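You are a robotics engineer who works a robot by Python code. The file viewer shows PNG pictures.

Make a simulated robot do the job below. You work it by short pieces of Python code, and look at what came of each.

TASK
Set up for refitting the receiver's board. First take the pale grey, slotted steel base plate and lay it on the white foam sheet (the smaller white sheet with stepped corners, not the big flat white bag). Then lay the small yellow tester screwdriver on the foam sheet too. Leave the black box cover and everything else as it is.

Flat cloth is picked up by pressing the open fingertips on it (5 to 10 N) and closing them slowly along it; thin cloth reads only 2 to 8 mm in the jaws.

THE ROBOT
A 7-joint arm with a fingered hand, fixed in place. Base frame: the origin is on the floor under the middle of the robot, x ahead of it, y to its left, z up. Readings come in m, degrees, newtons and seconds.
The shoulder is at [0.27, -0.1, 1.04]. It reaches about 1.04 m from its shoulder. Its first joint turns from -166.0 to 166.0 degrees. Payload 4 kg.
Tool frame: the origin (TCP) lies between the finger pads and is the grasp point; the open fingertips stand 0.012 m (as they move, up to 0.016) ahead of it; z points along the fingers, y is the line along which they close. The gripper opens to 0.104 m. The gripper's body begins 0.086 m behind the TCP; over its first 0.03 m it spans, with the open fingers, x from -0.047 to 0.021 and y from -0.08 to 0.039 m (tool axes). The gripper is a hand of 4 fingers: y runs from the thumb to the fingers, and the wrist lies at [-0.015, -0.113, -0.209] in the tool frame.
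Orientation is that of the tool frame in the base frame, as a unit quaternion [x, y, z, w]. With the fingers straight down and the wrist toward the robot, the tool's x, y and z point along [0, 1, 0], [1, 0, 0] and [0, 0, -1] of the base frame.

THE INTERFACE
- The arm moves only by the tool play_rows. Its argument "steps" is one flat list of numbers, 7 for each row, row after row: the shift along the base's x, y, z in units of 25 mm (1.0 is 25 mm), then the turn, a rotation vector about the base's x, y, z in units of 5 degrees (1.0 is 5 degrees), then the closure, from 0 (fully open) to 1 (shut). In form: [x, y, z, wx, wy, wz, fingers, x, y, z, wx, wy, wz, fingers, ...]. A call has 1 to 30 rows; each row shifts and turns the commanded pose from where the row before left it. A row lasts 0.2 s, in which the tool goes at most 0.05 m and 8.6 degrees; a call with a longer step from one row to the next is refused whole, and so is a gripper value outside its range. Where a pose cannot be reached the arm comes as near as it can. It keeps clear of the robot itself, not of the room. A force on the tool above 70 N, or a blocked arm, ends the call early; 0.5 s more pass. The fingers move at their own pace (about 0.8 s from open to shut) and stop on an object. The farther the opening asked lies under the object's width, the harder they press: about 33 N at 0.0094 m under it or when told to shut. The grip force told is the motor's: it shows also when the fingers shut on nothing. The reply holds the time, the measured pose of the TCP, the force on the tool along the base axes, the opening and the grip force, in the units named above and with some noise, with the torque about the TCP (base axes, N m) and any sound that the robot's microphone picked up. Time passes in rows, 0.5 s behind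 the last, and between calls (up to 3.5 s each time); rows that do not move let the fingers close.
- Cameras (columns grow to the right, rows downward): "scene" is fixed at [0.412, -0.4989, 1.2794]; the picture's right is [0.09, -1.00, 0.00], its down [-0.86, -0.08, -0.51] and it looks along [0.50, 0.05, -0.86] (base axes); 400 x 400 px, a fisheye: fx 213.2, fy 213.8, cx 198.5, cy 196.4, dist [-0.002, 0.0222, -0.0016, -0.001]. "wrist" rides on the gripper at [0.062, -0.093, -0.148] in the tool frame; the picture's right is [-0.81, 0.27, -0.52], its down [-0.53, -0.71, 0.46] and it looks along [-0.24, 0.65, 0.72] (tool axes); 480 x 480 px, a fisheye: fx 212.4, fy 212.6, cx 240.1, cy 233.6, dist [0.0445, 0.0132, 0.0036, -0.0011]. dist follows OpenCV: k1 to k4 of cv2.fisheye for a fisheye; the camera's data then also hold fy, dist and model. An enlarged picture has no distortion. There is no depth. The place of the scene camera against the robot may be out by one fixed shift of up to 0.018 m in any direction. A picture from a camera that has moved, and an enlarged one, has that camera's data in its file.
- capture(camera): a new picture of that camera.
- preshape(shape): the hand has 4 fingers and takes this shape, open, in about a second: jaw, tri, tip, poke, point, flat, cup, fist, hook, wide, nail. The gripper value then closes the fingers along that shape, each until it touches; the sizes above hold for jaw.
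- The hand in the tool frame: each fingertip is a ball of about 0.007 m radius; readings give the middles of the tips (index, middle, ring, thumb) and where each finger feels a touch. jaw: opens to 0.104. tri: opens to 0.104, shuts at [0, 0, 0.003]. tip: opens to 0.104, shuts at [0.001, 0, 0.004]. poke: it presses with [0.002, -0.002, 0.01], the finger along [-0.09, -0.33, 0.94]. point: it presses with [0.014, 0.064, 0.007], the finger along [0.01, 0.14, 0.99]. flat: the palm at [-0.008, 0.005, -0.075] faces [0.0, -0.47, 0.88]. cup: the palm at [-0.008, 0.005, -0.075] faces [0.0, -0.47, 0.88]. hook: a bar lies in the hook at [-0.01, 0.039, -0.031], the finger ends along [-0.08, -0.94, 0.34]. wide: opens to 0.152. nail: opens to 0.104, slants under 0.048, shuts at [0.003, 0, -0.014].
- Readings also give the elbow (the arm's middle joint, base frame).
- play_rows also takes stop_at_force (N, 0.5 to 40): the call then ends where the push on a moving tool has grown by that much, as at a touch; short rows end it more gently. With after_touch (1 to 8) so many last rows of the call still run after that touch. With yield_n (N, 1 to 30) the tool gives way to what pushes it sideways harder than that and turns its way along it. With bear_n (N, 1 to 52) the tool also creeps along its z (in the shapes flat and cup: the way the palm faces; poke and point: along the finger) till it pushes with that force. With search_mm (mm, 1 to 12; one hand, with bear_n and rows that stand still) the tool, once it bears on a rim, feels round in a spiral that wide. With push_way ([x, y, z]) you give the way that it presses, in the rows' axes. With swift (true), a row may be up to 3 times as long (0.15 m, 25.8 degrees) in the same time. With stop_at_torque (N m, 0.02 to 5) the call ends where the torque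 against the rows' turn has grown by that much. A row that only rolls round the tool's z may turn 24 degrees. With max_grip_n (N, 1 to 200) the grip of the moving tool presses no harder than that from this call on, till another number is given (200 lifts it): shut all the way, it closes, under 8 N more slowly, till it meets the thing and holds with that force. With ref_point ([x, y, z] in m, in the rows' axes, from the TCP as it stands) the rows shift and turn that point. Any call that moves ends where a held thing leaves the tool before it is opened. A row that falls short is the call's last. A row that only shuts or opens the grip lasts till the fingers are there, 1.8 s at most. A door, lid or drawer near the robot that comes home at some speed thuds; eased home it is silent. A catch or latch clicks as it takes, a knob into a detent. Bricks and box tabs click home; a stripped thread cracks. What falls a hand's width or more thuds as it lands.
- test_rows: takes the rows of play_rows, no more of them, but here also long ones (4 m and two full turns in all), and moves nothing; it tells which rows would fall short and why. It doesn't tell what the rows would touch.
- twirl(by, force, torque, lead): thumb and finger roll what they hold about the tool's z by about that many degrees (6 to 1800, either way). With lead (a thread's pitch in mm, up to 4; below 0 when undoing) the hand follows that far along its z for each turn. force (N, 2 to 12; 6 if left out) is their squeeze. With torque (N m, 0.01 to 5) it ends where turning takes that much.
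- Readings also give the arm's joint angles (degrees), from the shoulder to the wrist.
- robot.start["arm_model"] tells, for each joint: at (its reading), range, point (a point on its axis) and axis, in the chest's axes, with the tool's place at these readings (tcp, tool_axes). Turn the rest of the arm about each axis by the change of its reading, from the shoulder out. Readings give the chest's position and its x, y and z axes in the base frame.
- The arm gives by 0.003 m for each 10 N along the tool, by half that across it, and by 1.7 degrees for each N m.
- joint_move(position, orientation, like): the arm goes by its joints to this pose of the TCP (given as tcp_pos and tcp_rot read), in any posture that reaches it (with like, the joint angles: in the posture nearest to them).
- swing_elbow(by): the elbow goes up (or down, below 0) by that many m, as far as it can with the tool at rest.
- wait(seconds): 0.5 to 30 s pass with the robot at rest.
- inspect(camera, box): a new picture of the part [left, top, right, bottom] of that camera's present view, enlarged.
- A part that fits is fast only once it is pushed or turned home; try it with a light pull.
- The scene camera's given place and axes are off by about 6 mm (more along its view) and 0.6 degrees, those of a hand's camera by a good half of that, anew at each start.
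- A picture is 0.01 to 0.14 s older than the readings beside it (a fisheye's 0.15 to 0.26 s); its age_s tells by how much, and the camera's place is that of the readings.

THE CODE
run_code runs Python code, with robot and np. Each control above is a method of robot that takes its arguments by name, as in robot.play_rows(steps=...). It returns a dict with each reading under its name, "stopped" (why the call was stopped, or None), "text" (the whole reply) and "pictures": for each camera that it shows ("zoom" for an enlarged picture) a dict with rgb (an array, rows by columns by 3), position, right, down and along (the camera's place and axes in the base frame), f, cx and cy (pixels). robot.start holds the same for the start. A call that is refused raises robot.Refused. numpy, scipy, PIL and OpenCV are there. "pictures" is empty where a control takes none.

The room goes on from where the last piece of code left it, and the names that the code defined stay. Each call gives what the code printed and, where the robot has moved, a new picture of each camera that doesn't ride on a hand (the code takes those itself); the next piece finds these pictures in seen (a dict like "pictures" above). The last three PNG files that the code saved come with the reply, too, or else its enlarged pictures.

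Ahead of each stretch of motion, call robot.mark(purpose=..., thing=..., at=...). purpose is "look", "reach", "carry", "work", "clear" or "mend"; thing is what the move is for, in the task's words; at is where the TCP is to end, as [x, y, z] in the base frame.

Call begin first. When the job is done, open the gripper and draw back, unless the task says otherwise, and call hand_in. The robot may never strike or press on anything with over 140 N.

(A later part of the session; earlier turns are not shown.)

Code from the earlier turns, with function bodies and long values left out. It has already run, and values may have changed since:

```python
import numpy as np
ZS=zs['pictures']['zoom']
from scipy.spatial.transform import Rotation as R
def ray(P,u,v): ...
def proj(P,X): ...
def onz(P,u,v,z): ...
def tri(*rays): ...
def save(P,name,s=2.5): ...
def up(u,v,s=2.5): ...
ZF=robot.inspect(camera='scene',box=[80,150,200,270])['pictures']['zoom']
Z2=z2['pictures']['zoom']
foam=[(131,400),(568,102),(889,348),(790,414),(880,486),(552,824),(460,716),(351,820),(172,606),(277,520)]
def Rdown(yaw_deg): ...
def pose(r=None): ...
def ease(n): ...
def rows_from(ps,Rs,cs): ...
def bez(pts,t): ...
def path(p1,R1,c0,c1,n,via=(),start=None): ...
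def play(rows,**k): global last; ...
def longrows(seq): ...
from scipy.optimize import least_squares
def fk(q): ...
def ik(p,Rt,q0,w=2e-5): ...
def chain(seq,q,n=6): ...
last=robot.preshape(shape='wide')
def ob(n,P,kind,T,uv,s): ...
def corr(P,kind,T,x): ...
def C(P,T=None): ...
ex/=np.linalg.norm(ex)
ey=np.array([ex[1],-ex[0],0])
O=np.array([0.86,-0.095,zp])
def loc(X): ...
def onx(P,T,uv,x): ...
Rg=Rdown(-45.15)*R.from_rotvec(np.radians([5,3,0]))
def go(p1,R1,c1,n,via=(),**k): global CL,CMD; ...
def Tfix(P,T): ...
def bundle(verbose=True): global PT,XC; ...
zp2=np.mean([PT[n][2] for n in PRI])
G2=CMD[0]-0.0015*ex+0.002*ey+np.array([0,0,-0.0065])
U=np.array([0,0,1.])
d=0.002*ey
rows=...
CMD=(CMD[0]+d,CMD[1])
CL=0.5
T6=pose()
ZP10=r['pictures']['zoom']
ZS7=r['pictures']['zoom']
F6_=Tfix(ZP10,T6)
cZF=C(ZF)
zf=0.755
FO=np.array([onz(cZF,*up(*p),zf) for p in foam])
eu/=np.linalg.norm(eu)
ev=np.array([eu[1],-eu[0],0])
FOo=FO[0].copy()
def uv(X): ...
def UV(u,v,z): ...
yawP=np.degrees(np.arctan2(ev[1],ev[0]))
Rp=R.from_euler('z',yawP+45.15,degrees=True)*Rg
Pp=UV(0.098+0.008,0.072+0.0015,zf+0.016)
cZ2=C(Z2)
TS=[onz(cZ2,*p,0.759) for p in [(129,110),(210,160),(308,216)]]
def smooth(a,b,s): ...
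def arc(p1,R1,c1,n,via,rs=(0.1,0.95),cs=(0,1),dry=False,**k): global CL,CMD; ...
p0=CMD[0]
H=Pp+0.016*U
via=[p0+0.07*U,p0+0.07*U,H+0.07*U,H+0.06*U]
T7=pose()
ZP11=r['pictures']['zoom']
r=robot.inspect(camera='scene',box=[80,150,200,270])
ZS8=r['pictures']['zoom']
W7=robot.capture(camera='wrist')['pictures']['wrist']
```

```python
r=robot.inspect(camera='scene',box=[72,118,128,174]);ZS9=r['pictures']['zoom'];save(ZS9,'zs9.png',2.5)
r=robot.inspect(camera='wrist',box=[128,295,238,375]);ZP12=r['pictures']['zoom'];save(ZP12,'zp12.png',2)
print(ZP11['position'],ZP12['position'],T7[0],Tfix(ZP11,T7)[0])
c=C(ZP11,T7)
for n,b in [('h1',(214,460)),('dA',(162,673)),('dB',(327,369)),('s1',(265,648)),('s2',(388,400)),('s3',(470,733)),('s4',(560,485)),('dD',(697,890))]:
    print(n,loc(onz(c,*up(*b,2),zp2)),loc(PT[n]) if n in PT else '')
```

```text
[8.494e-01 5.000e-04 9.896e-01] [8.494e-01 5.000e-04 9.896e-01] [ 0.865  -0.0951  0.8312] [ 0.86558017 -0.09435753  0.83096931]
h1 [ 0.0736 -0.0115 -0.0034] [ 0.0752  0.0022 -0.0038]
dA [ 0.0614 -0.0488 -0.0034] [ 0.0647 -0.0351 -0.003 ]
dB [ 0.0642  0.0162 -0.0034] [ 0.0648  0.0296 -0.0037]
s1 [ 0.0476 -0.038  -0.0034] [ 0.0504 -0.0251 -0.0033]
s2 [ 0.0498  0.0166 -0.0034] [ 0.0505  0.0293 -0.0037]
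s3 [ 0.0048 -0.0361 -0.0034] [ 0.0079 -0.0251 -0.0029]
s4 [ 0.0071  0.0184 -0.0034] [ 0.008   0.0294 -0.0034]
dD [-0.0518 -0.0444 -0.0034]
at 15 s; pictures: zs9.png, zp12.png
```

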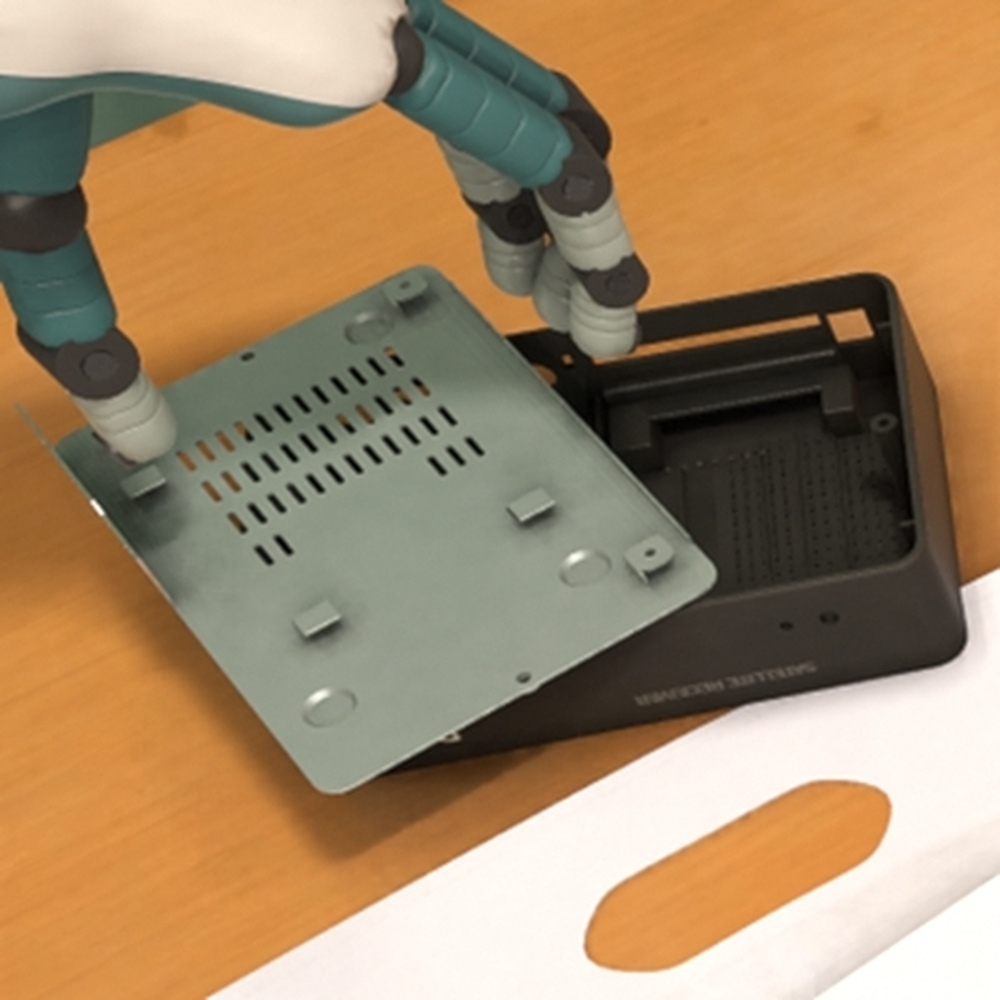

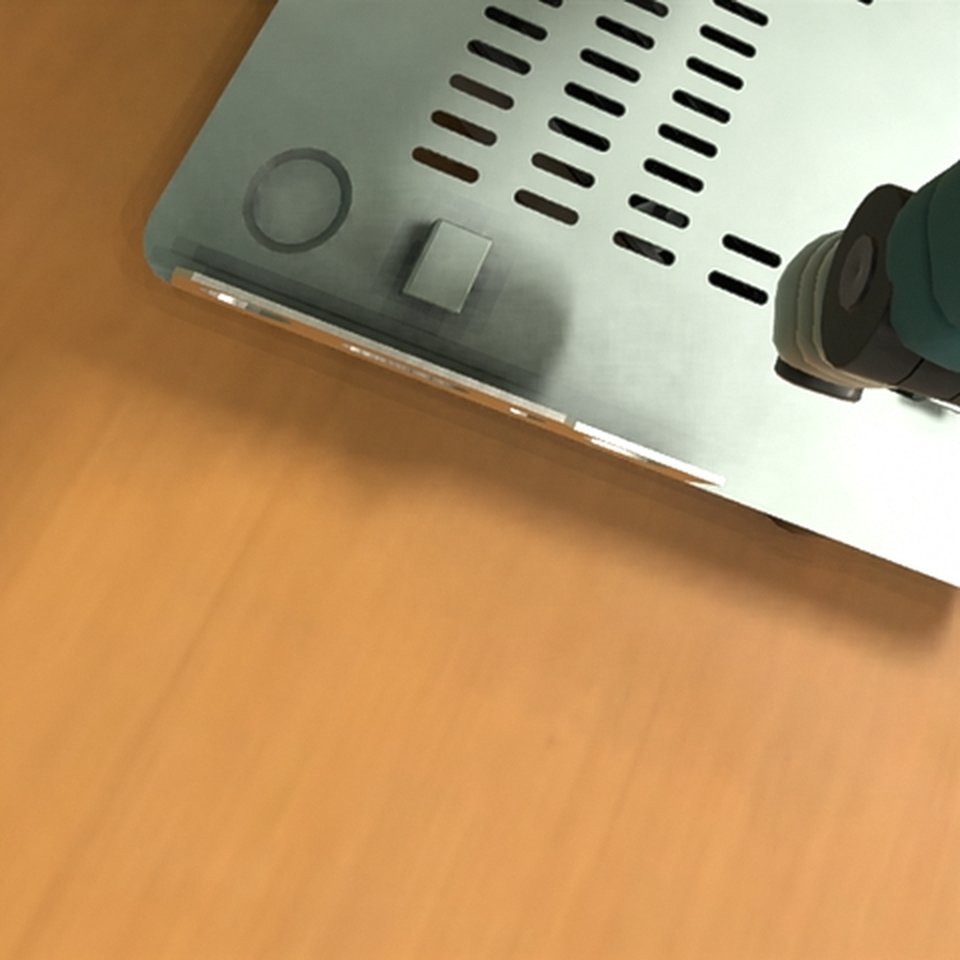

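```python
c12=C(ZP12,T7);cs9=C(ZS9)
a=onz(c12,*up(172,288,2),zp2);b=onz(c12,*up(955,585,2),zp2);e=onz(c12,*up(697,485,2),zp2)
print('edge',loc(a),loc(e),loc(b))
print('top',[loc(onz(c12,*up(*p,2),zp2+h)) for p,h in (((192,275),.018),((564,418),.018),((577,428),.0165),((722,482),.0165))])
print('tab',[loc(onz(c12,*up(*p,2),zp2+.005)) for p in ((441,219),(492,236),(460,312),(405,292))])
print('scene',[(n,loc(onz(cs9,*up(*p),zp2))) for n,p in (('h1',(247,356)),('s1',(186,460)),('s3',(264,554)),('s4',(475,447)),('AD1',(200,632)),('AD2',(295,762)))])
print('scene old',[(n,loc(onz(C(ZS),*up(*p),zp2))) for n,p in (('h1',(298,328)),('s1',(232,429)),('s3',(305,525)),('s4',(518,424)))])
fx=a-b;fx[2]=0;fx/=np.linalg.norm(fx);fy=np.array([fx[1],-fx[0],0]);yawF=np.degrees(np.arctan2(fy[1],fy[0]));print(yawF)
robot.mark(purpose='mend',thing='pale grey slotted steel base plate',at=(e+0.019*fx+0.012*U).round(4).tolist())
last=robot.preshape(shape='tri');print(last['text']);CL=0
```

```text
edge [ 0.0687 -0.0626 -0.0034] [-0.     -0.0595 -0.0034] [-0.0389 -0.0581 -0.0034]
top [array([ 0.0672, -0.0617,  0.0146]), array([ 0.0233, -0.0599,  0.0146]), array([ 0.0211, -0.0602,  0.0131]), array([ 0.0022, -0.0593,  0.0131])]
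tab [array([ 0.0453, -0.0448,  0.0016]), array([ 0.0386, -0.0441,  0.0016]), array([ 0.0379, -0.0532,  0.0016]), array([ 0.0449, -0.0537,  0.0016])]
scene [('h1', array([ 0.0733, -0.0119, -0.0034])), ('s1', array([ 0.0481, -0.038 , -0.0034])), ('s3', array([ 0.0065, -0.0363, -0.0034])), ('s4', array([ 0.0078,  0.0176, -0.0034])), ('AD1', array([-0.0076, -0.0578, -0.0034])), ('AD2', array([-0.0589, -0.0572, -0.0034]))]
scene old [('h1', array([ 0.0748,  0.002 , -0.0034])), ('s1', array([ 0.0512, -0.0251, -0.0034])), ('s3', array([ 0.0093, -0.0249, -0.0034])), ('s4', array([ 0.0084,  0.0292, -0.0034]))]
-42.74899582821512
clock: 16.3
tcp_pos: [0.8651, -0.095, 0.8313]
tcp_rot: [0.925, 0.377, 0.008, -0.049]
force: [0.3, 0.2, 1.1]
torque: [0.01, -0.02, 0.01]
gripper_width: 0.0966
gripper_force: 0.0
shape: tri
fingertips: [[0.0077, 0.0566, 0.004], [-0.0094, 0.0594, 0.0033], [-0.0248, -0.0066, -0.0531], [-0.0014, -0.0577, 0.0014]]
joint angles: [-18.4, 38.0, -15.6, 112.7, -60.3, 16.4, 111.1]
elbow: [0.5533, -0.0206, 1.3509]
chest position: [0.2724, -0.0001, 1.0387]
chest axes: [[1.0, 0.0, -0.0019], [0.0, 1.0, 0.0005], [0.0019, -0.0005, 1.0]]
at 16 s; pictures: scene
```

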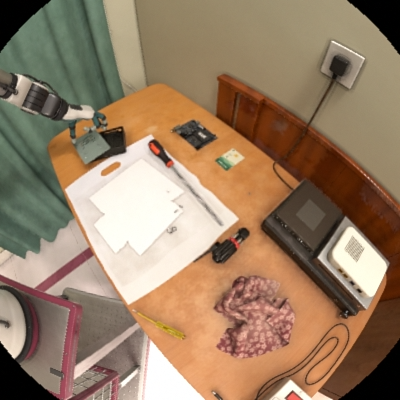

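```python
CMD=(Tfix(ZP11,T7)[0],T7[1])
Rf=Rdown(yawF)*R.from_rotvec(np.radians([-10,0,0]))
GF=e+0.0185*fx+0.0008*fy;GF[2]=0.7975
print(GF,loc(GF))
p0=CMD[0];top=GF.copy();top[2]=p0[2]
arc(GF,Rf,0.70,10,[top,top],rs=(0.05,0.75),cs=(0.15,0.8))
T8=pose()
r=robot.inspect(camera='wrist',box=[170,205,290,325]);ZP13=r['pictures']['zoom'];save(ZP13,'zp13.png',2)
r=robot.inspect(camera='scene',box=[62,118,112,168]);ZS10=r['pictures']['zoom'];save(ZS10,'zs10.png',2.5)
F8_=Tfix(ZP13,T8);print([loc(F8_[0]+F8_[1].apply(t)) for t in last['fingertips']],loc(F8_[0]))
```

```text
[ 0.83112058 -0.03976812  0.7975    ] [ 0.0185 -0.0595  0.0087]
clock: 21.3
tcp_pos: [0.8315, -0.0413, 0.7973]
tcp_rot: [0.913, 0.399, 0.037, 0.078]
force: [-0.5, 0.6, 1.5]
torque: [0.0, 0.0, 0.01]
gripper_width: 0.0313
gripper_force: 0.2
shape: tri
fingertips: [[0.0088, 0.0224, 0.0043], [-0.0086, 0.0236, 0.0041], [-0.0242, -0.0069, -0.055], [-0.0001, -0.0241, 0.0029]]
joint angles: [-51.4, 50.4, -40.9, 120.6, -96.0, 13.3, 164.6]
elbow: [0.5069, 0.1526, 1.2882]
joints allow a turn about the tool's z of: [0.0, 0.0]
chest position: [0.2724, 0.0005, 1.0387]
chest axes: [[1.0, 0.0, -0.0018], [0.0, 1.0, 0.0], [0.0018, 0.0, 1.0]]
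err [ 0.0004 -0.0015 -0.0002] [ 0.29 -0.13 -0.01]
[array([ 0.0287, -0.0365,  0.0083]), array([ 0.0114, -0.0346,  0.0086]), array([-0.0061, -0.0741,  0.0615]), array([ 0.018 , -0.0821,  0.0016])] [ 0.019  -0.0589  0.0086]
at 21 s; pictures: scene, zp13.png, zs10.png
```

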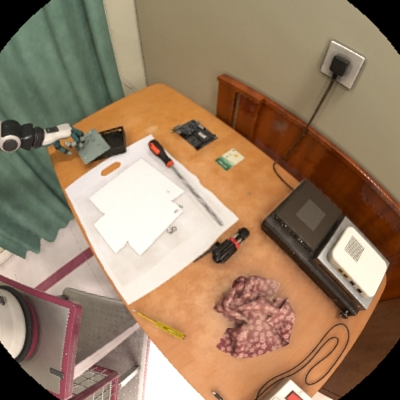

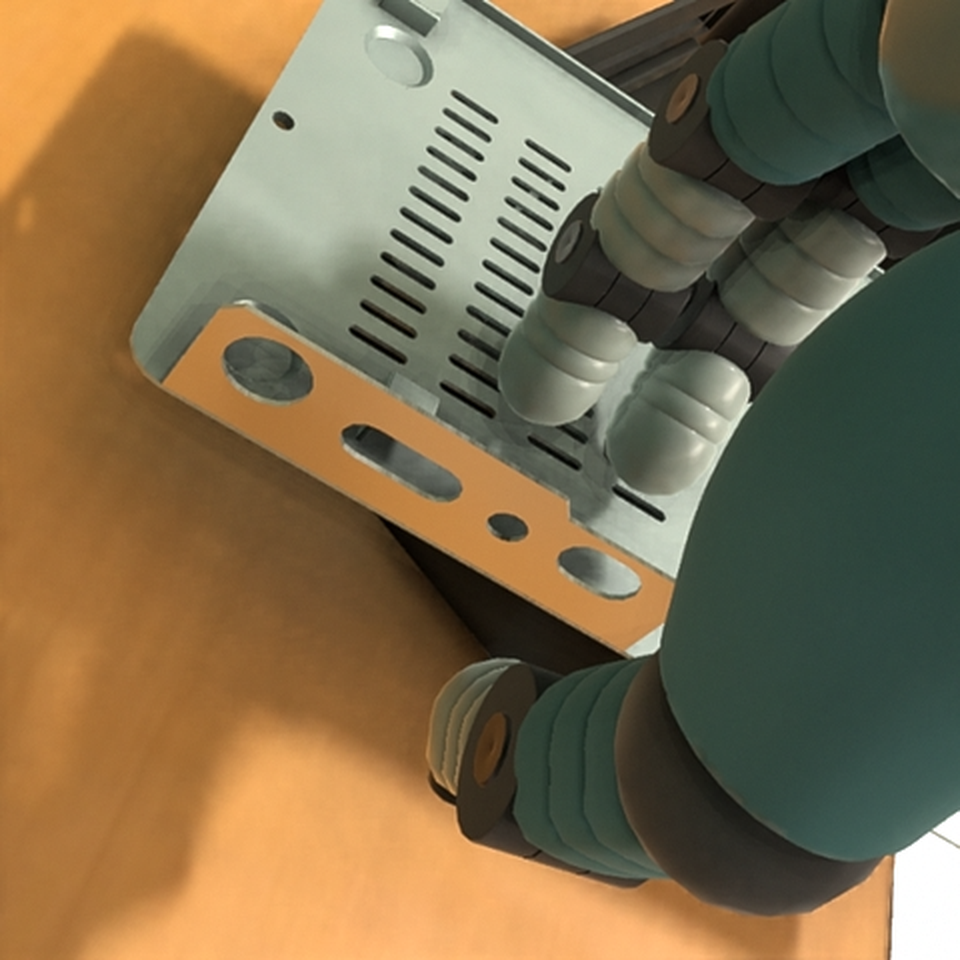

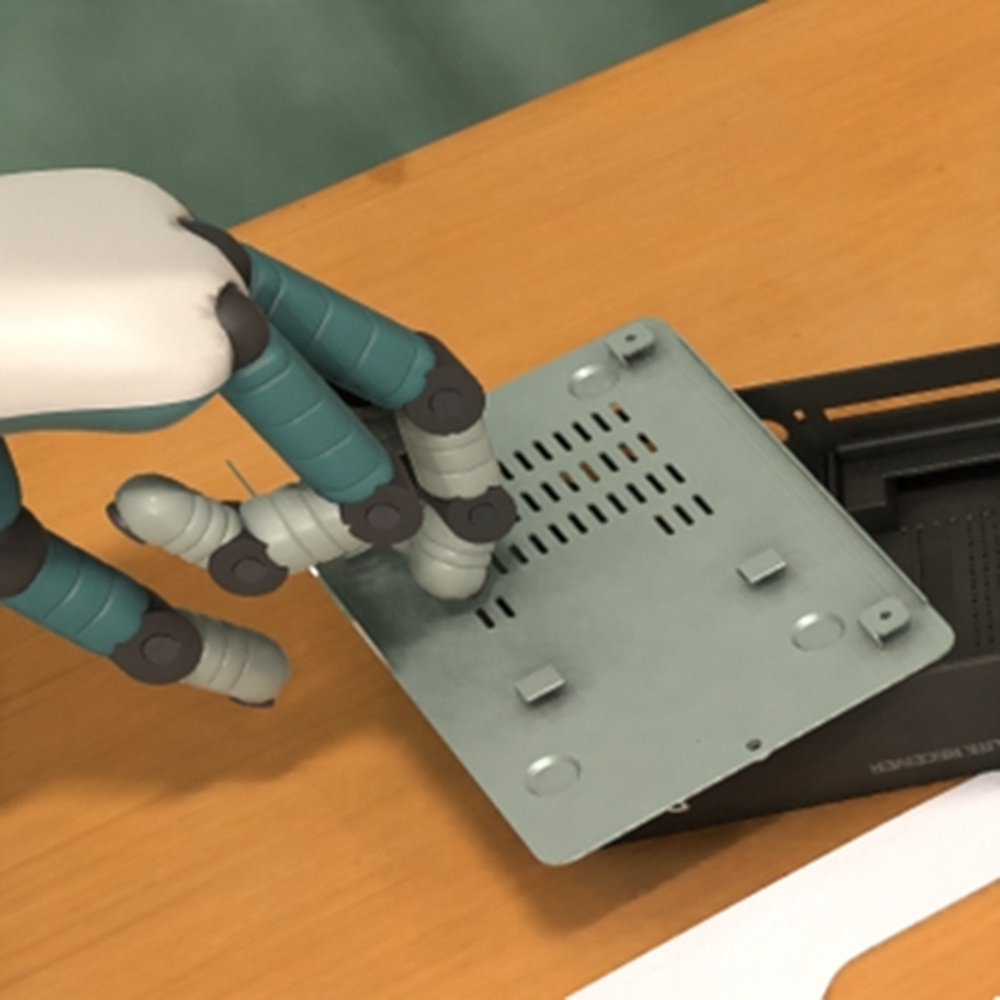

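```python
c13=C(ZP13,T8);cs10=C(ZS10)
def onplane(P,uv,p,n):
    o,d=ray(P,*uv);return o+d*((p-o)@n)/(d@n)
for n,p in dict(base_end=(628,657),base_A=(163,383),step_hi=(568,503),step_lo=(571,521),top_A=(247,309),hole=(599,572),small=(507,527)).items():
    print(n,loc(onplane(c13,up(*p,2),e,fy)))
print([(n,loc(onz(c13,*up(*p,2),zp2))) for n,p in (('h1',(283,121)),('s1',(378,345)),('s2',(475,107)))])
for t in last['fingertips']:
    X=F8_[0]+F8_[1].apply(t);print((proj(cs10,X)*2.5+.75).round(0),(proj(c13,X)*2+.5).round(0))
# placing pose
cen=e+0.001*fx+0.050*fy
print('plate centre from TCP',(cen-GF)@fx,(cen-GF)@fy)
for yp,u,v in ((yawP,0.098,0.072),):
    Rp=R.from_euler('z',yp-yawF,degrees=True)*Rf
    Pp=UV(u,v,0)-R.from_euler('z',yp-yawF,degrees=True).apply(cen-GF);Pp[2]=zf+0.002+0.012;print(Pp)
p0=CMD[0];H=Pp+0.014*U
via=[p0+0.07*U,p0+0.07*U,H+0.07*U,H+0.06*U]
arc(H,Rp,1,23,via,rs=(0.2,0.92),dry=True)
q=chain([(GF+[0,0,0.05],Rf),(Pp+[0,0,0.04],Rp),(Pp,Rp)],last['joint angles'])
```

```text
base_end [ 0.002  -0.0596 -0.0022]
base_A [ 0.069  -0.0624 -0.0014]
step_hi [ 0.0241 -0.0606  0.0166]
step_lo [ 0.0221 -0.0605  0.0142]
top_A [ 0.0669 -0.0624  0.0168]
hole [ 0.0143 -0.0602  0.009 ]
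small [ 0.0268 -0.0607  0.0075]
[('h1', array([ 0.0735, -0.0114, -0.0034])), ('s1', array([ 0.0477, -0.0372, -0.0034])), ('s2', array([ 0.0497,  0.0166, -0.0034]))]
[417. 525.] [545. 374.]
[455. 563.] [655. 434.]
[165. 510.] [1056.  562.]
[254. 669.] [494. 738.]
plate centre from TCP -0.01750000000000003 0.04919999999999995
[ 0.73758569 -0.23935632  0.769     ]
[[ 0.831 -0.04   0.798]
 [ 0.831 -0.04   0.799]
 [ 0.831 -0.04   0.803]
 [ 0.831 -0.04   0.81 ]
 [ 0.831 -0.04   0.819]
 [ 0.83  -0.043  0.831]
 [ 0.826 -0.05   0.842]
 [ 0.821 -0.062  0.85 ]
 [ 0.813 -0.078  0.854]
 [ 0.806 -0.094  0.856]
 [ 0.797 -0.112  0.856]
 [ 0.789 -0.131  0.855]
 [ 0.78  -0.149  0.853]
 [ 0.771 -0.167  0.851]
 [ 0.763 -0.185  0.847]
 [ 0.756 -0.201  0.842]
 [ 0.749 -0.216  0.836]
 [ 0.743 -0.228  0.827]
 [ 0.74  -0.235  0.816]
 [ 0.738 -0.238  0.805]
 [ 0.738 -0.239  0.795]
 [ 0.738 -0.239  0.789]
 [ 0.738 -0.239  0.784]
 [ 0.738 -0.239  0.783]]
max step 0.02042581623040196 7.874249122191413
every row is in reach
fingertips at the last pose, as now bent (base frame): [[0.729, -0.265, 0.783], [0.715, -0.253, 0.783], [0.728, -0.212, 0.836], [0.752, -0.223, 0.776]]
[ 0.83112058 -0.03976812  0.8475    ] [-50.  43. -39. 121. -82.  17. 145.] 0.0 elbow [0.49 0.12 1.33] wrist [0.71 0.05 1.03]
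[ 0.73758569 -0.23935632  0.809     ] [-17.  49. -26. 105. -20.  60. 140.] 0.0 elbow [ 0.61 -0.01  1.29] wrist [ 0.82 -0.12  1.  ]
[ 0.73758569 -0.23935632  0.769     ] [-17.  54. -25. 104. -20.  57. 141.] 0.0 elbow [ 0.62 -0.01  1.26] wrist [ 0.82 -0.12  0.96]
at 21 s; pictures: scene
```

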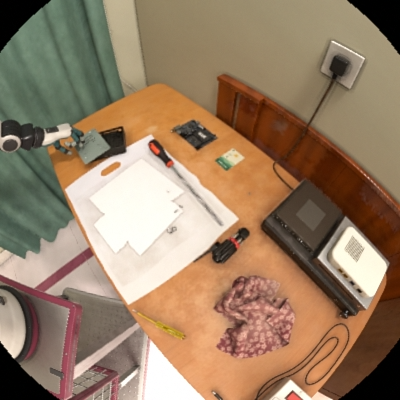

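```python
robot.mark(purpose='reach',thing='pale grey slotted steel base plate',at=GF.round(4).tolist())
rows=[]
for c in [0.80,0.89,0.95,1,1]: rows+=[0,0,0,0,0,0,c]
play(rows,max_grip_n=25);CL=1
T9=pose()
r=robot.inspect(camera='wrist',box=[170,205,290,325]);ZP14=r['pictures']['zoom'];save(ZP14,'zp14.png',2)
r=robot.inspect(camera='scene',box=[62,118,112,168]);ZS11=r['pictures']['zoom'];save(ZS11,'zs11.png',2.5)
F9_=Tfix(ZP14,T9);print([loc(F9_[0]+F9_[1].apply(t)) for t in last['fingertips']],loc(F9_[0]),[loc(F9_[0]+F9_[1].apply(t)) for t in last.get('touch',[]) if t is not None])
```

```text
clock: 24.0
tcp_pos: [0.8315, -0.0412, 0.7972]
tcp_rot: [0.913, 0.399, 0.037, 0.079]
force: [-0.1, 1.0, 0.1]
mean force: [0.07, -0.01, 0.1]
torque: [0.02, 0.0, -0.01]
gripper_width: 0.0065
gripper_force: 17.1
shape: tri
fingertips: [[0.0081, 0.0084, 0.0031], [-0.0085, 0.0047, 0.0018], [-0.025, -0.004, -0.0656], [-0.0003, -0.0023, -0.0002]]
touch: [[0.0074, 0.0045, 0.0006], [-0.0085, 0.0, 0.0006], -, [0.0018, 0.0014, -0.0006]]
joint angles: [-51.4, 50.5, -40.9, 120.6, -96.0, 13.3, 164.6]
elbow: [0.5069, 0.1526, 1.2882]
joints allow a turn about the tool's z of: [0.0, 0.0]
chest position: [0.2724, 0.0005, 1.0387]
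chest axes: [[1.0, 0.0, -0.0018], [0.0, 1.0, 0.0], [0.0018, 0.0, 1.0]]
[array([ 0.0275, -0.0503,  0.007 ]), array([ 0.0107, -0.0535,  0.0076]), array([-0.0069, -0.0731,  0.0724]), array([ 0.0186, -0.0611,  0.0084])] [ 0.019  -0.0588  0.0086] [array([ 0.0266, -0.0546,  0.0088]), array([ 0.0105, -0.0583,  0.0079]), array([ 0.0208, -0.0576,  0.0094])]
at 24 s; pictures: scene, zp14.png, zs11.png
```

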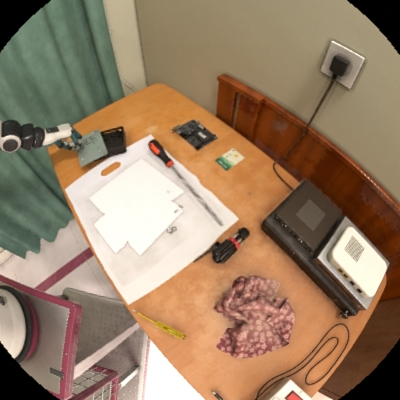

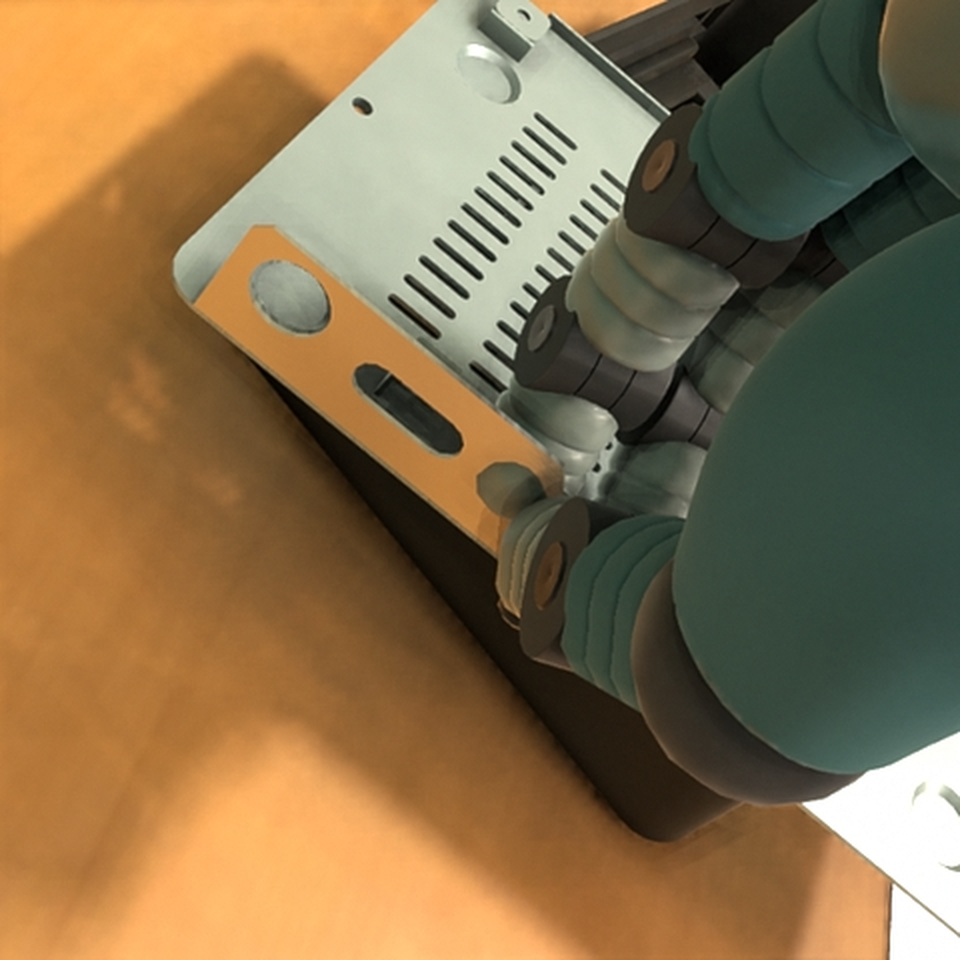

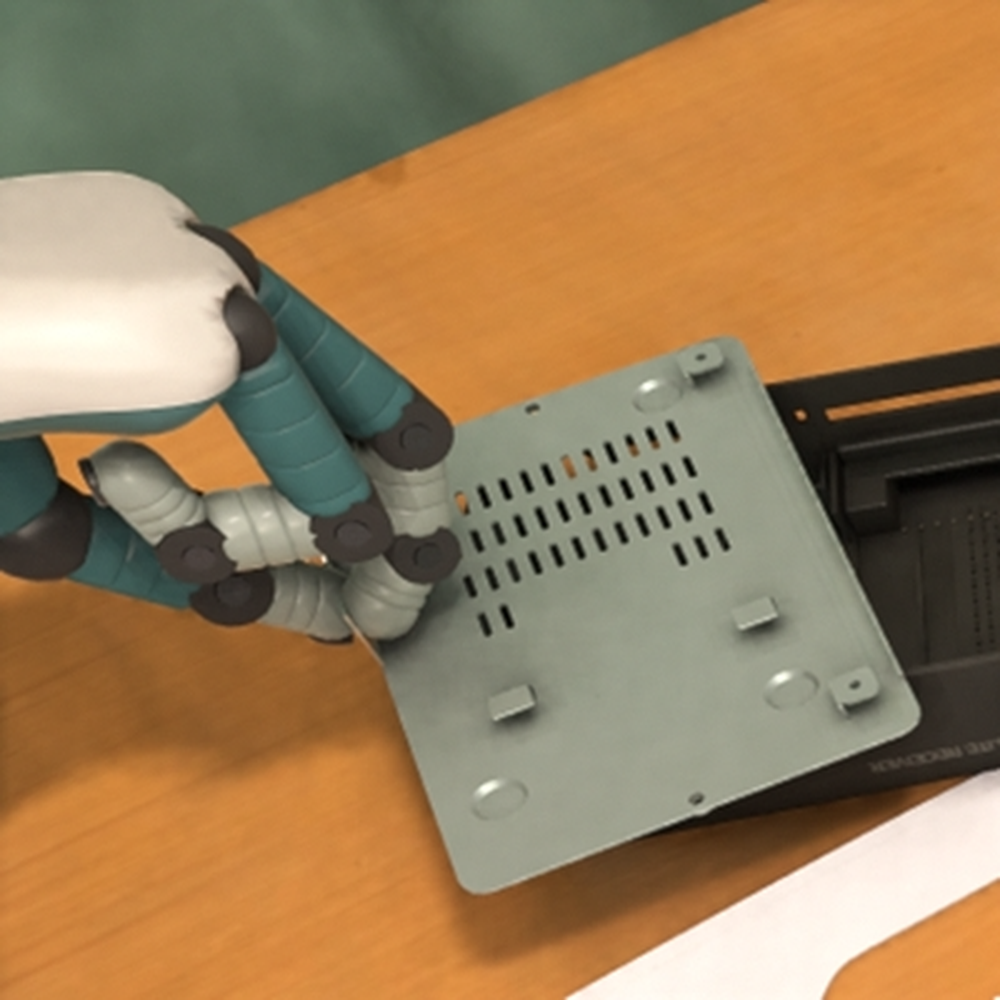

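```python
robot.mark(purpose='carry',thing='pale grey slotted steel base plate',at=Pp.round(4).tolist())
go(CMD[0]+0.035*U,Rf,1,6)
T10=pose()
r=robot.inspect(camera='wrist',box=[170,205,290,325]);ZP15=r['pictures']['zoom'];save(ZP15,'zp15.png',2)
r=robot.inspect(camera='scene',box=[60,110,120,170]);ZS12=r['pictures']['zoom'];save(ZS12,'zs12.png',2.5)
```

```text
clock: 25.7
tcp_pos: [0.8299, -0.0412, 0.8317]
tcp_rot: [0.913, 0.399, 0.037, 0.078]
force: [0.5, 0.0, -1.2]
torque: [0.04, 0.03, 0.01]
gripper_width: 0.0021
gripper_force: 24.9
shape: tri
fingertips: [[0.0086, 0.0063, 0.0034], [-0.01, 0.0061, 0.0025], [-0.0251, -0.0047, -0.0663], [-0.0017, -0.0021, -0.0005]]
touch: [[0.0075, 0.002, 0.0004], [-0.0096, 0.0023, 0.001], -, [-0.0009, -0.0003, 0.0025]]
joint angles: [-49.6, 44.1, -38.7, 121.2, -86.7, 16.7, 151.1]
elbow: [0.4925, 0.124, 1.3245]
joints allow a turn about the tool's z of: [170.0, 0.0]
chest position: [0.2724, 0.0004, 1.0387]
chest axes: [[1.0, 0.0, -0.0018], [0.0, 1.0, 0.0001], [0.0018, -0.0001, 1.0]]
err [-0.0012 -0.0014 -0.0008] [ 0.29 -0.13 -0.01]
at 26 s; pictures: scene, zp15.png, zs12.png
```

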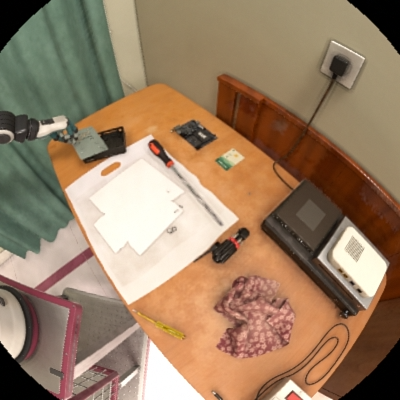

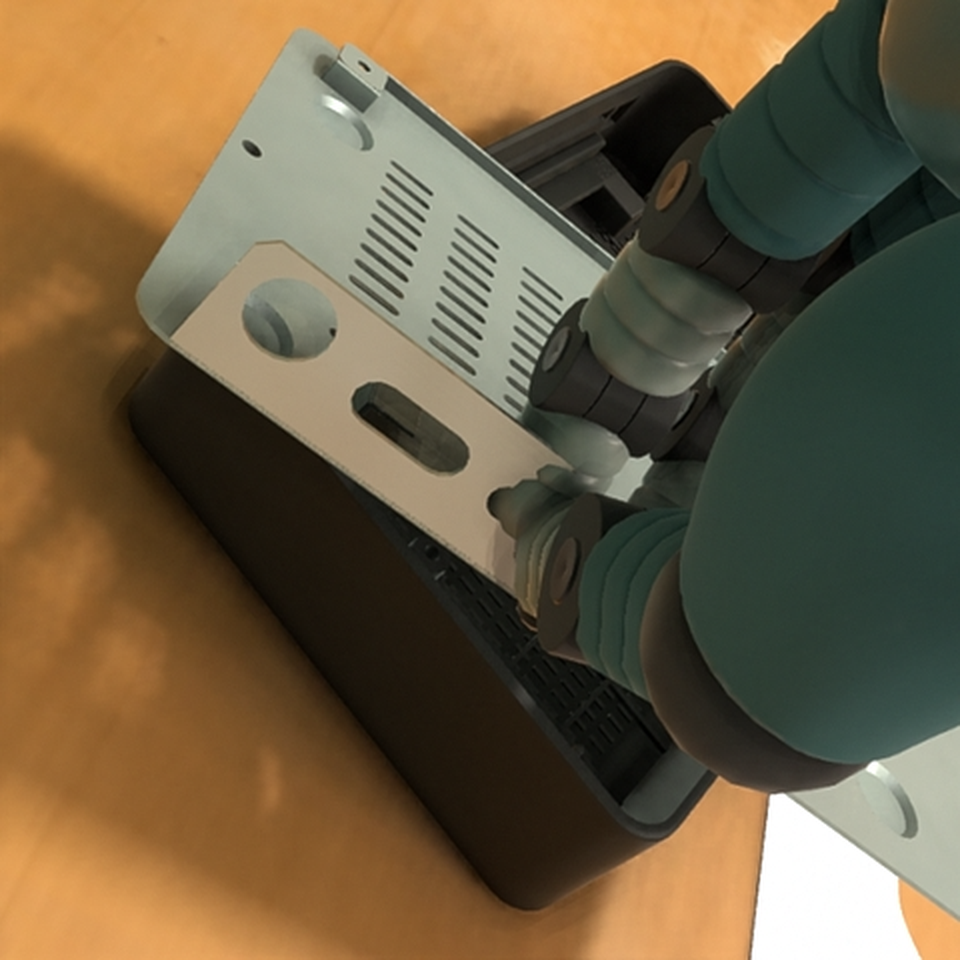

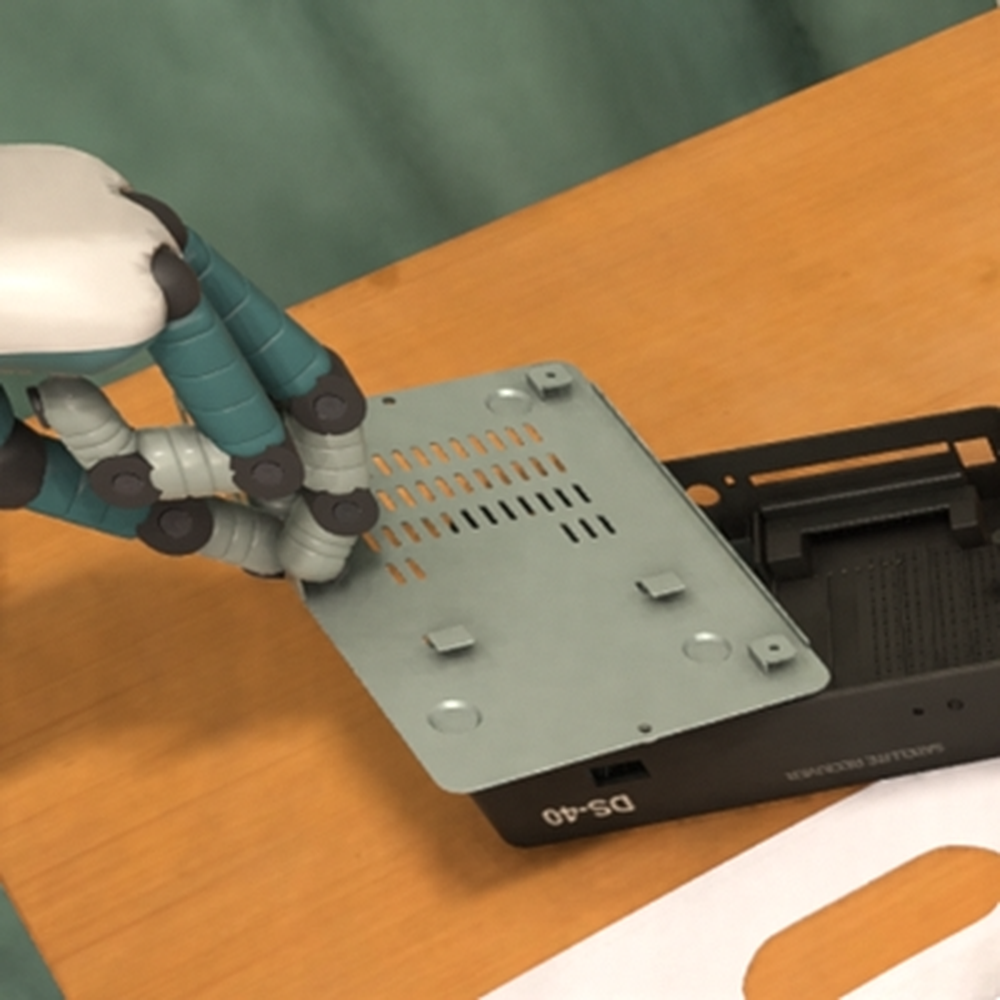

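```python
def L0(X): return np.array([(X-O)@ex,(X-O)@ey,0.0])
MOD={n:L0(PT[n]) for n in ('h1','s1','s2','s3','s4','dA','dB','dC')}
for n in ('t1','t2'): MOD[n]=L0(PT[n])+[0,0,0.0045]
MOD['h2']=L0(onz(C(ZS),*up(554,655),zp2));MOD['dD']=L0(onz(C(ZS),*up(361,678),zp2))
MOD['fltop']=L0(PT['fltop'])+[0,0,0.0185]
MOD['flA']=np.array([0.0715,-0.0484,-0.001]);MOD['flE']=np.array([0.0045,-0.0484,-0.001])
for n,p in dict(cA=(0.077,-0.0484),cB=(0.077,0.0512),cC=(-0.0725,0.0512),cD=(-0.0725,-0.0484)).items(): MOD[n]=np.array([*p,-0.001])
MOD={n:v*np.array([1,-1,1]) for n,v in MOD.items()}  # right-handed: y toward the flange
def fitplate(obs,x0):
    def f(x):
        Rm=R.from_rotvec(x[3:6]);res=[]
        for n,P,p,s in obs:
            o,d=ray(P,*up(*p,s));v=Rm.apply(MOD[n])+x[:3]-o;res+=list(np.cross(v,d)/(0.0004+0.001*np.linalg.norm(v)))
        return np.array(res)
    s=least_squares(f,x0,loss='soft_l1',x_scale=0.01);Rm=R.from_rotvec(s.x[3:6])
    print('res',np.linalg.norm(s.fun.reshape(-1,3),axis=1).round(1),'euler',Rm.as_euler('ZYX',degrees=True).round(1))
    for n in ('cA','cB','cC','cD','flA','flE'):X=Rm.apply(MOD[n])+s.x[:3];print(n,X.round(4),loc(X))
    return s.x[:3],Rm
c15=C(ZP15,T10);cs12=C(ZS12)
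obs=[(n,c15,p,2) for n,p in dict(h1=(252,148),t1=(364,66),s2=(412,178),flA=(168,343),fltop=(283,243)).items()]
obs+=[(n,cs12,p,2.5) for n,p in dict(h1=(389,400),t1=(550,375),t2=(773,647),h2=(644,728),dB=(510,401),dC=(706,647),dD=(454,716),s2=(536,433),s3=(396,574),s4=(606,524)).items()]
Pq,Rq=fitplate(obs,np.r_[O,0,0,np.radians(45)])
F10_=Tfix(ZP15,T10)
Rinv=Rq.inv()
print('tips in plate',[Rinv.apply(F10_[0]+F10_[1].apply(t)-Pq).round(4) for t in last['fingertips']])
print('touch in plate',[Rinv.apply(F10_[0]+F10_[1].apply(t)-Pq).round(4) for t in last['touch'] if t is not None])
```

```text
res [0.6 0.8 0.2 3.2 0.1 0.9 1.3 1.2 1.2 0.7 1.  1.5 0.7 0.4 0.6] euler [44.9 -5.3 16.4]
cA [8.681e-01 3.000e-04 8.286e-01] [ 0.0729 -0.0618  0.0398]
cB [ 0.9374 -0.0655  0.8005] [0.0757 0.0337 0.0117]
cC [ 0.832  -0.1706  0.7866] [-0.0732  0.0339 -0.0022]
cD [ 0.7627 -0.1049  0.8147] [-0.0759 -0.0616  0.0259]
flA [ 0.8642 -0.0036  0.8281] [ 0.0674 -0.0618  0.0393]
flE [ 0.817  -0.0507  0.8218] [ 0.0007 -0.0617  0.033 ]
tips in plate [array([0.0302, 0.0404, 0.0076]), array([0.0118, 0.0408, 0.0101]), array([0.0016, 0.0807, 0.0682]), array([0.0198, 0.0496, 0.0084])]
touch in plate [array([0.0291, 0.0456, 0.0085]), array([0.0121, 0.0448, 0.0097]), array([0.0205, 0.0466, 0.0064])]
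at 26 s; pictures: none, as the robot has not moved
```

```python
Rz=R.from_euler('z',yawP+45.1,degrees=True)
Rp=Rz*Rf
Pp=UV(0.098+0.0185,0.074-0.047,zf+0.0125);print(Pp)
robot.mark(purpose='carry',thing='pale grey slotted steel base plate',at=Pp.round(4).tolist())
p0=CMD[0];H=Pp+0.052*U+0.004*ev
via=[p0+0.045*U,p0+0.045*U,H+0.05*U,H+0.04*U]
arc(H,Rp,1,25,via,rs=(0.15,0.95))
T11=pose()
r=robot.inspect(camera='wrist',box=[170,205,290,325]);ZP16=r['pictures']['zoom'];save(ZP16,'zp16.png',2)
r=robot.inspect(camera='scene',box=[85,135,195,245]);ZS13=r['pictures']['zoom'];save(ZS13,'zs13.png',2.5)
```

```text
[ 0.73565401 -0.2432175   0.7675    ]
clock: 31.7
tcp_pos: [0.7333, -0.2462, 0.8189]
tcp_rot: [0.943, -0.32, -0.029, 0.083]
force: [0.9, -0.2, -0.7]
torque: [0.03, -0.04, -0.01]
gripper_width: 0.002
gripper_force: 25.1
shape: tri
fingertips: [[0.0053, 0.0059, 0.0033], [-0.009, 0.0053, 0.0023], [-0.0251, -0.0047, -0.0663], [0.0003, -0.001, 0.0006]]
touch: [[0.0057, 0.0032, 0.0012], [-0.0088, 0.001, 0.0011], -, [-0.0014, -0.0003, 0.0029]]
joint angles: [-19.9, 48.1, -29.4, 107.3, -20.7, 57.5, 137.1]
elbow: [0.5947, -0.0046, 1.2958]
joints allow a turn about the tool's z of: [110.0, -70.0]
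chest position: [0.2725, -0.0001, 1.0387]
chest axes: [[1.0, 0.0, -0.0019], [0.0, 1.0, 0.0006], [0.0019, -0.0006, 1.0]]
err [ 0.0002  0.0001 -0.0006] [-0.02  0.13  0.12]
at 32 s; pictures: scene, zp16.png, zs13.png
```

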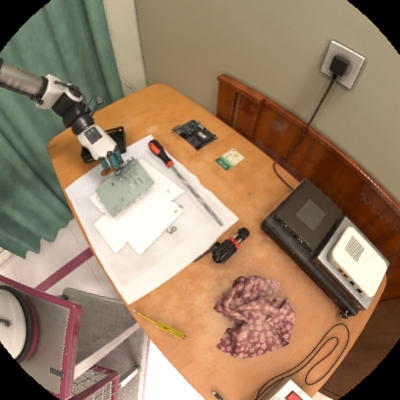

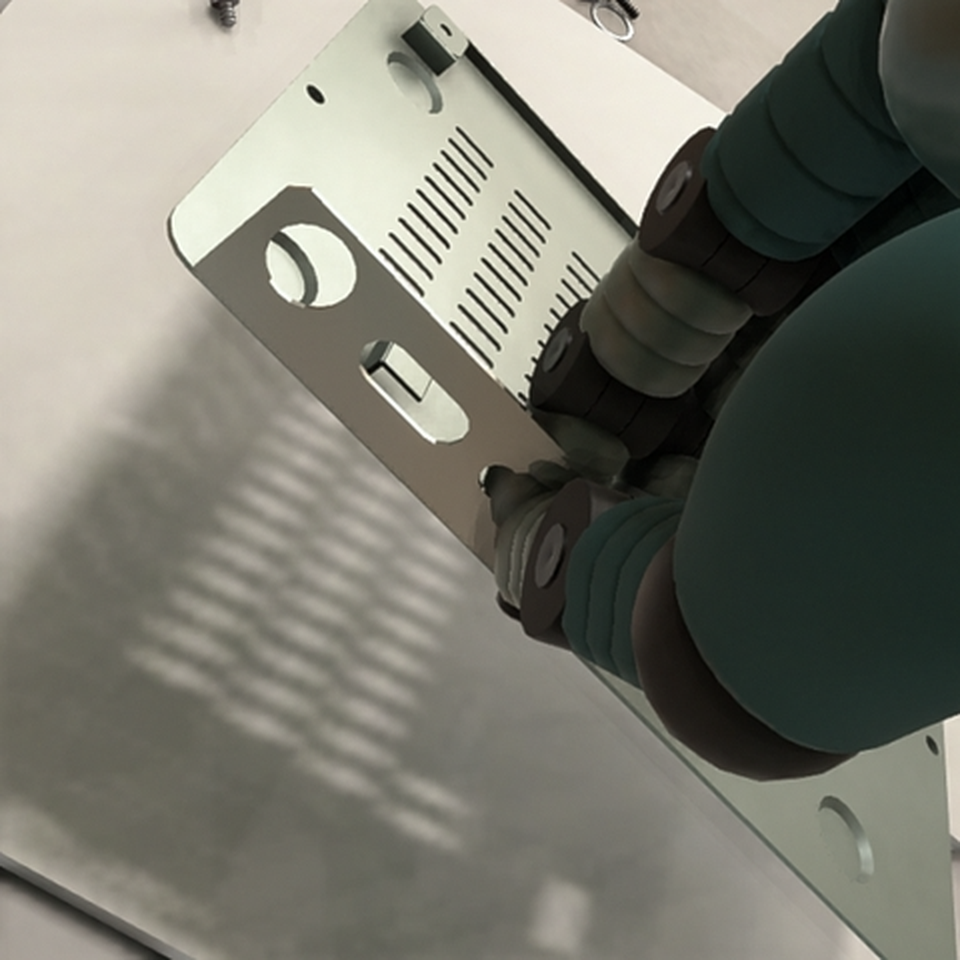

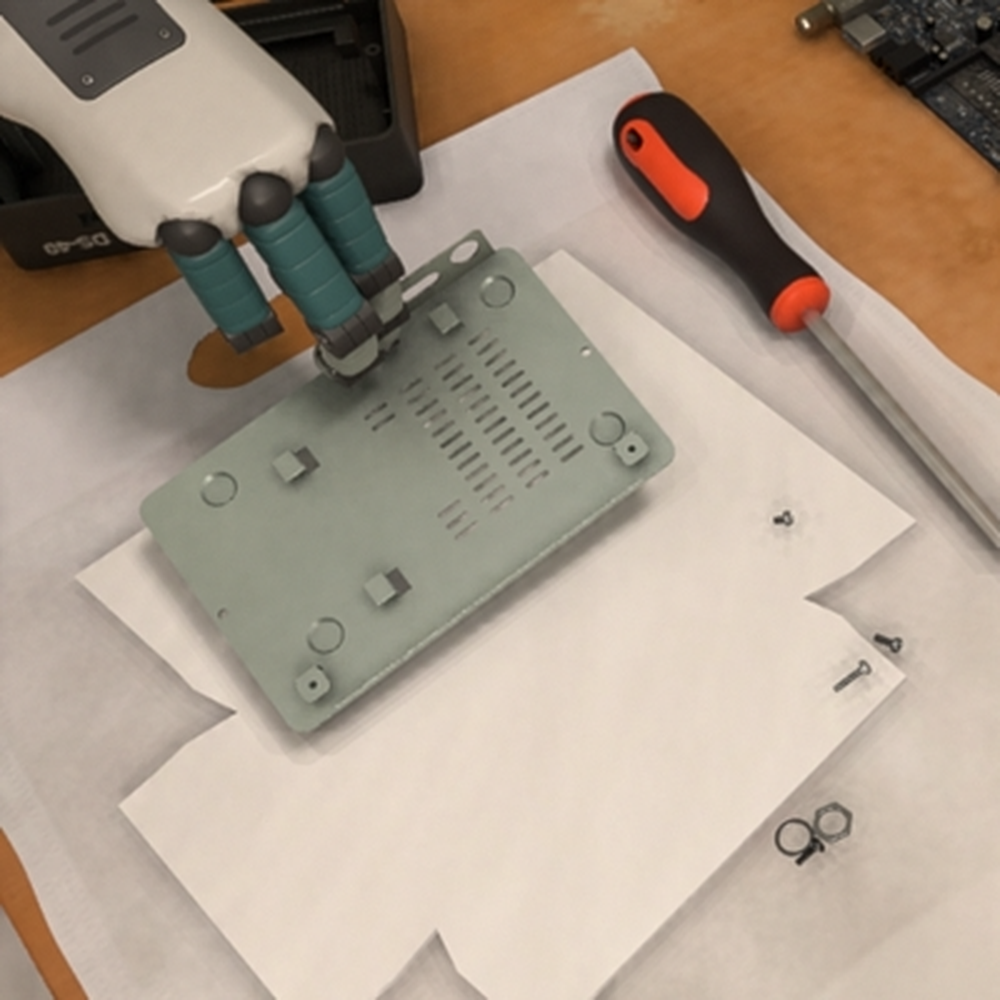

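```python
c16=C(ZP16,T11);cs13=C(ZS13)
obs=[(n,c16,p,2) for n,p in dict(h1=(316,93),t1=(447,30),s2=(475,147),flA=(192,267),fltop=(311,186),h2=(932,744)).items()]
obs+=[(n,cs13,p,2.5) for n,p in dict(h1=(586,352),t1=(632,449),t2=(313,684),h2=(223,613),dB=(607,428),dC=(326,635),dD=(219,489),dA=(497,291),fltop=(479,230)).items()]
Pq,Rq=fitplate(obs,np.r_[0.7,-0.27,0.79,0,0,np.radians(-40)])
for n in ('cA','cB','cC','cD'): X=Rq.apply(MOD[n])+Pq;print(n,uv(X),X[2].round(4))
F11_=Tfix(ZP16,T11);print('tcp in plate',Rq.inv().apply(F11_[0]-Pq).round(4),uv(F11_[0]))
# foam height from the small screw seen by both cameras
print(tri(ray(c16,*up(228,15,2)),ray(cs13,*up(781,520))),tri(ray(c16,*up(613,20,2)),ray(cs13,*up(794,837))))
```

```text
res [0.5 0.1 0.4 2.5 0.5 2.2 0.1 0.6 0.6 2.5 0.6 0.7 2.7 0.2 0.9] euler [-47.   -9.3  12. ]
cA [ 0.7755 -0.289   0.8166] [-0.1967  0.0779  0.0278]
cB [ 0.7065 -0.3579  0.7962] [-0.2942  0.0781  0.0074]
cC [ 0.6059 -0.25    0.772 ] [-0.2894 -0.0693 -0.0168]
cD [ 0.6749 -0.1811  0.7924] [-0.192  -0.0695  0.0036]
flA [ 0.7718 -0.285   0.8157] [-0.1965  0.0725  0.0269]
flE [ 0.7267 -0.2367  0.8049] [-0.1944  0.0064  0.0161]
cA [0.176 0.036] 0.8166
cB [0.168 0.134] 0.7962
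cC [0.021 0.116] 0.772
cD [0.03  0.018] 0.7924
tcp in plate [0.0181 0.0495 0.0104] [0.117 0.03 ]
(array([ 0.71017559, -0.3876222 ,  0.75328547]), [np.float64(0.00012134726659616398), np.float64(0.00012134726659622813)]) (array([ 0.59397927, -0.4093457 ,  0.7483552 ]), [np.float64(0.000145445230710874), np.float64(0.0001454452307108742)])
at 32 s; pictures: none, as the robot has not moved
```

```python
yawU=np.degrees(np.arctan2(eu[1],eu[0]))
Rwant=R.from_euler('ZYX',[yawU-1,-1.5,5],degrees=True)
Rl=Rwant*Rq.inv()*Rp
print(np.degrees((Rl*Rp.inv()).as_rotvec()))
Pl=UV(0.098+0.016,0.076-0.050,0.7615)
robot.mark(purpose='carry',thing='pale grey slotted steel base plate',at=(Pl+0.003*U).round(4).tolist())
p0=CMD[0];mid=Pl+0.025*U
arc(Pl,Rl,1,12,[mid,mid],rs=(0,0.6),stop_at_force=3.5)
T12=pose()
r=robot.inspect(camera='wrist',box=[170,205,290,325]);ZP17=r['pictures']['zoom'];save(ZP17,'zp17.png',2)
r=robot.inspect(camera='scene',box=[85,135,195,245]);ZS14=r['pictures']['zoom'];save(ZS14,'zs14.png',2.5)
```

```text
[ 0.40711788 10.44010751  5.35271283]
clock: 35.0
tcp_pos: [0.7338, -0.2423, 0.7659]
tcp_rot: [0.951, -0.266, -0.111, 0.112]
force: [0.0, -0.3, 1.0]
torque: [-0.03, -0.03, -0.02]
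gripper_width: 0.0019
gripper_force: 25.0
shape: tri
fingertips: [[0.0071, 0.006, 0.0023], [-0.0097, 0.0043, 0.0017], [-0.0251, -0.0047, -0.0663], [-0.0001, -0.0025, 0.0001]]
touch: [[0.0081, 0.0024, 0.0022], [-0.0089, -0.0009, 0.0019], -, [0.0003, 0.0002, 0.001]]
joint angles: [-18.8, 57.0, -26.7, 101.6, -21.9, 61.2, 131.6]
elbow: [0.6321, 0.0033, 1.2416]
joints allow a turn about the tool's z of: [110.0, -360.0]
chest position: [0.2725, -0.0001, 1.0387]
chest axes: [[1.0, 0.0, -0.0019], [0.0, 1.0, 0.0006], [0.0019, -0.0006, 1.0]]
stopped in row 12: the force on the tool changed by as much as was asked; the commanded pose now lies on the row's line, as far along as the tool got
err [0. 0. 0.] [0. 0. 0.]
at 35 s; pictures: scene, zp17.png, zs14.png
```

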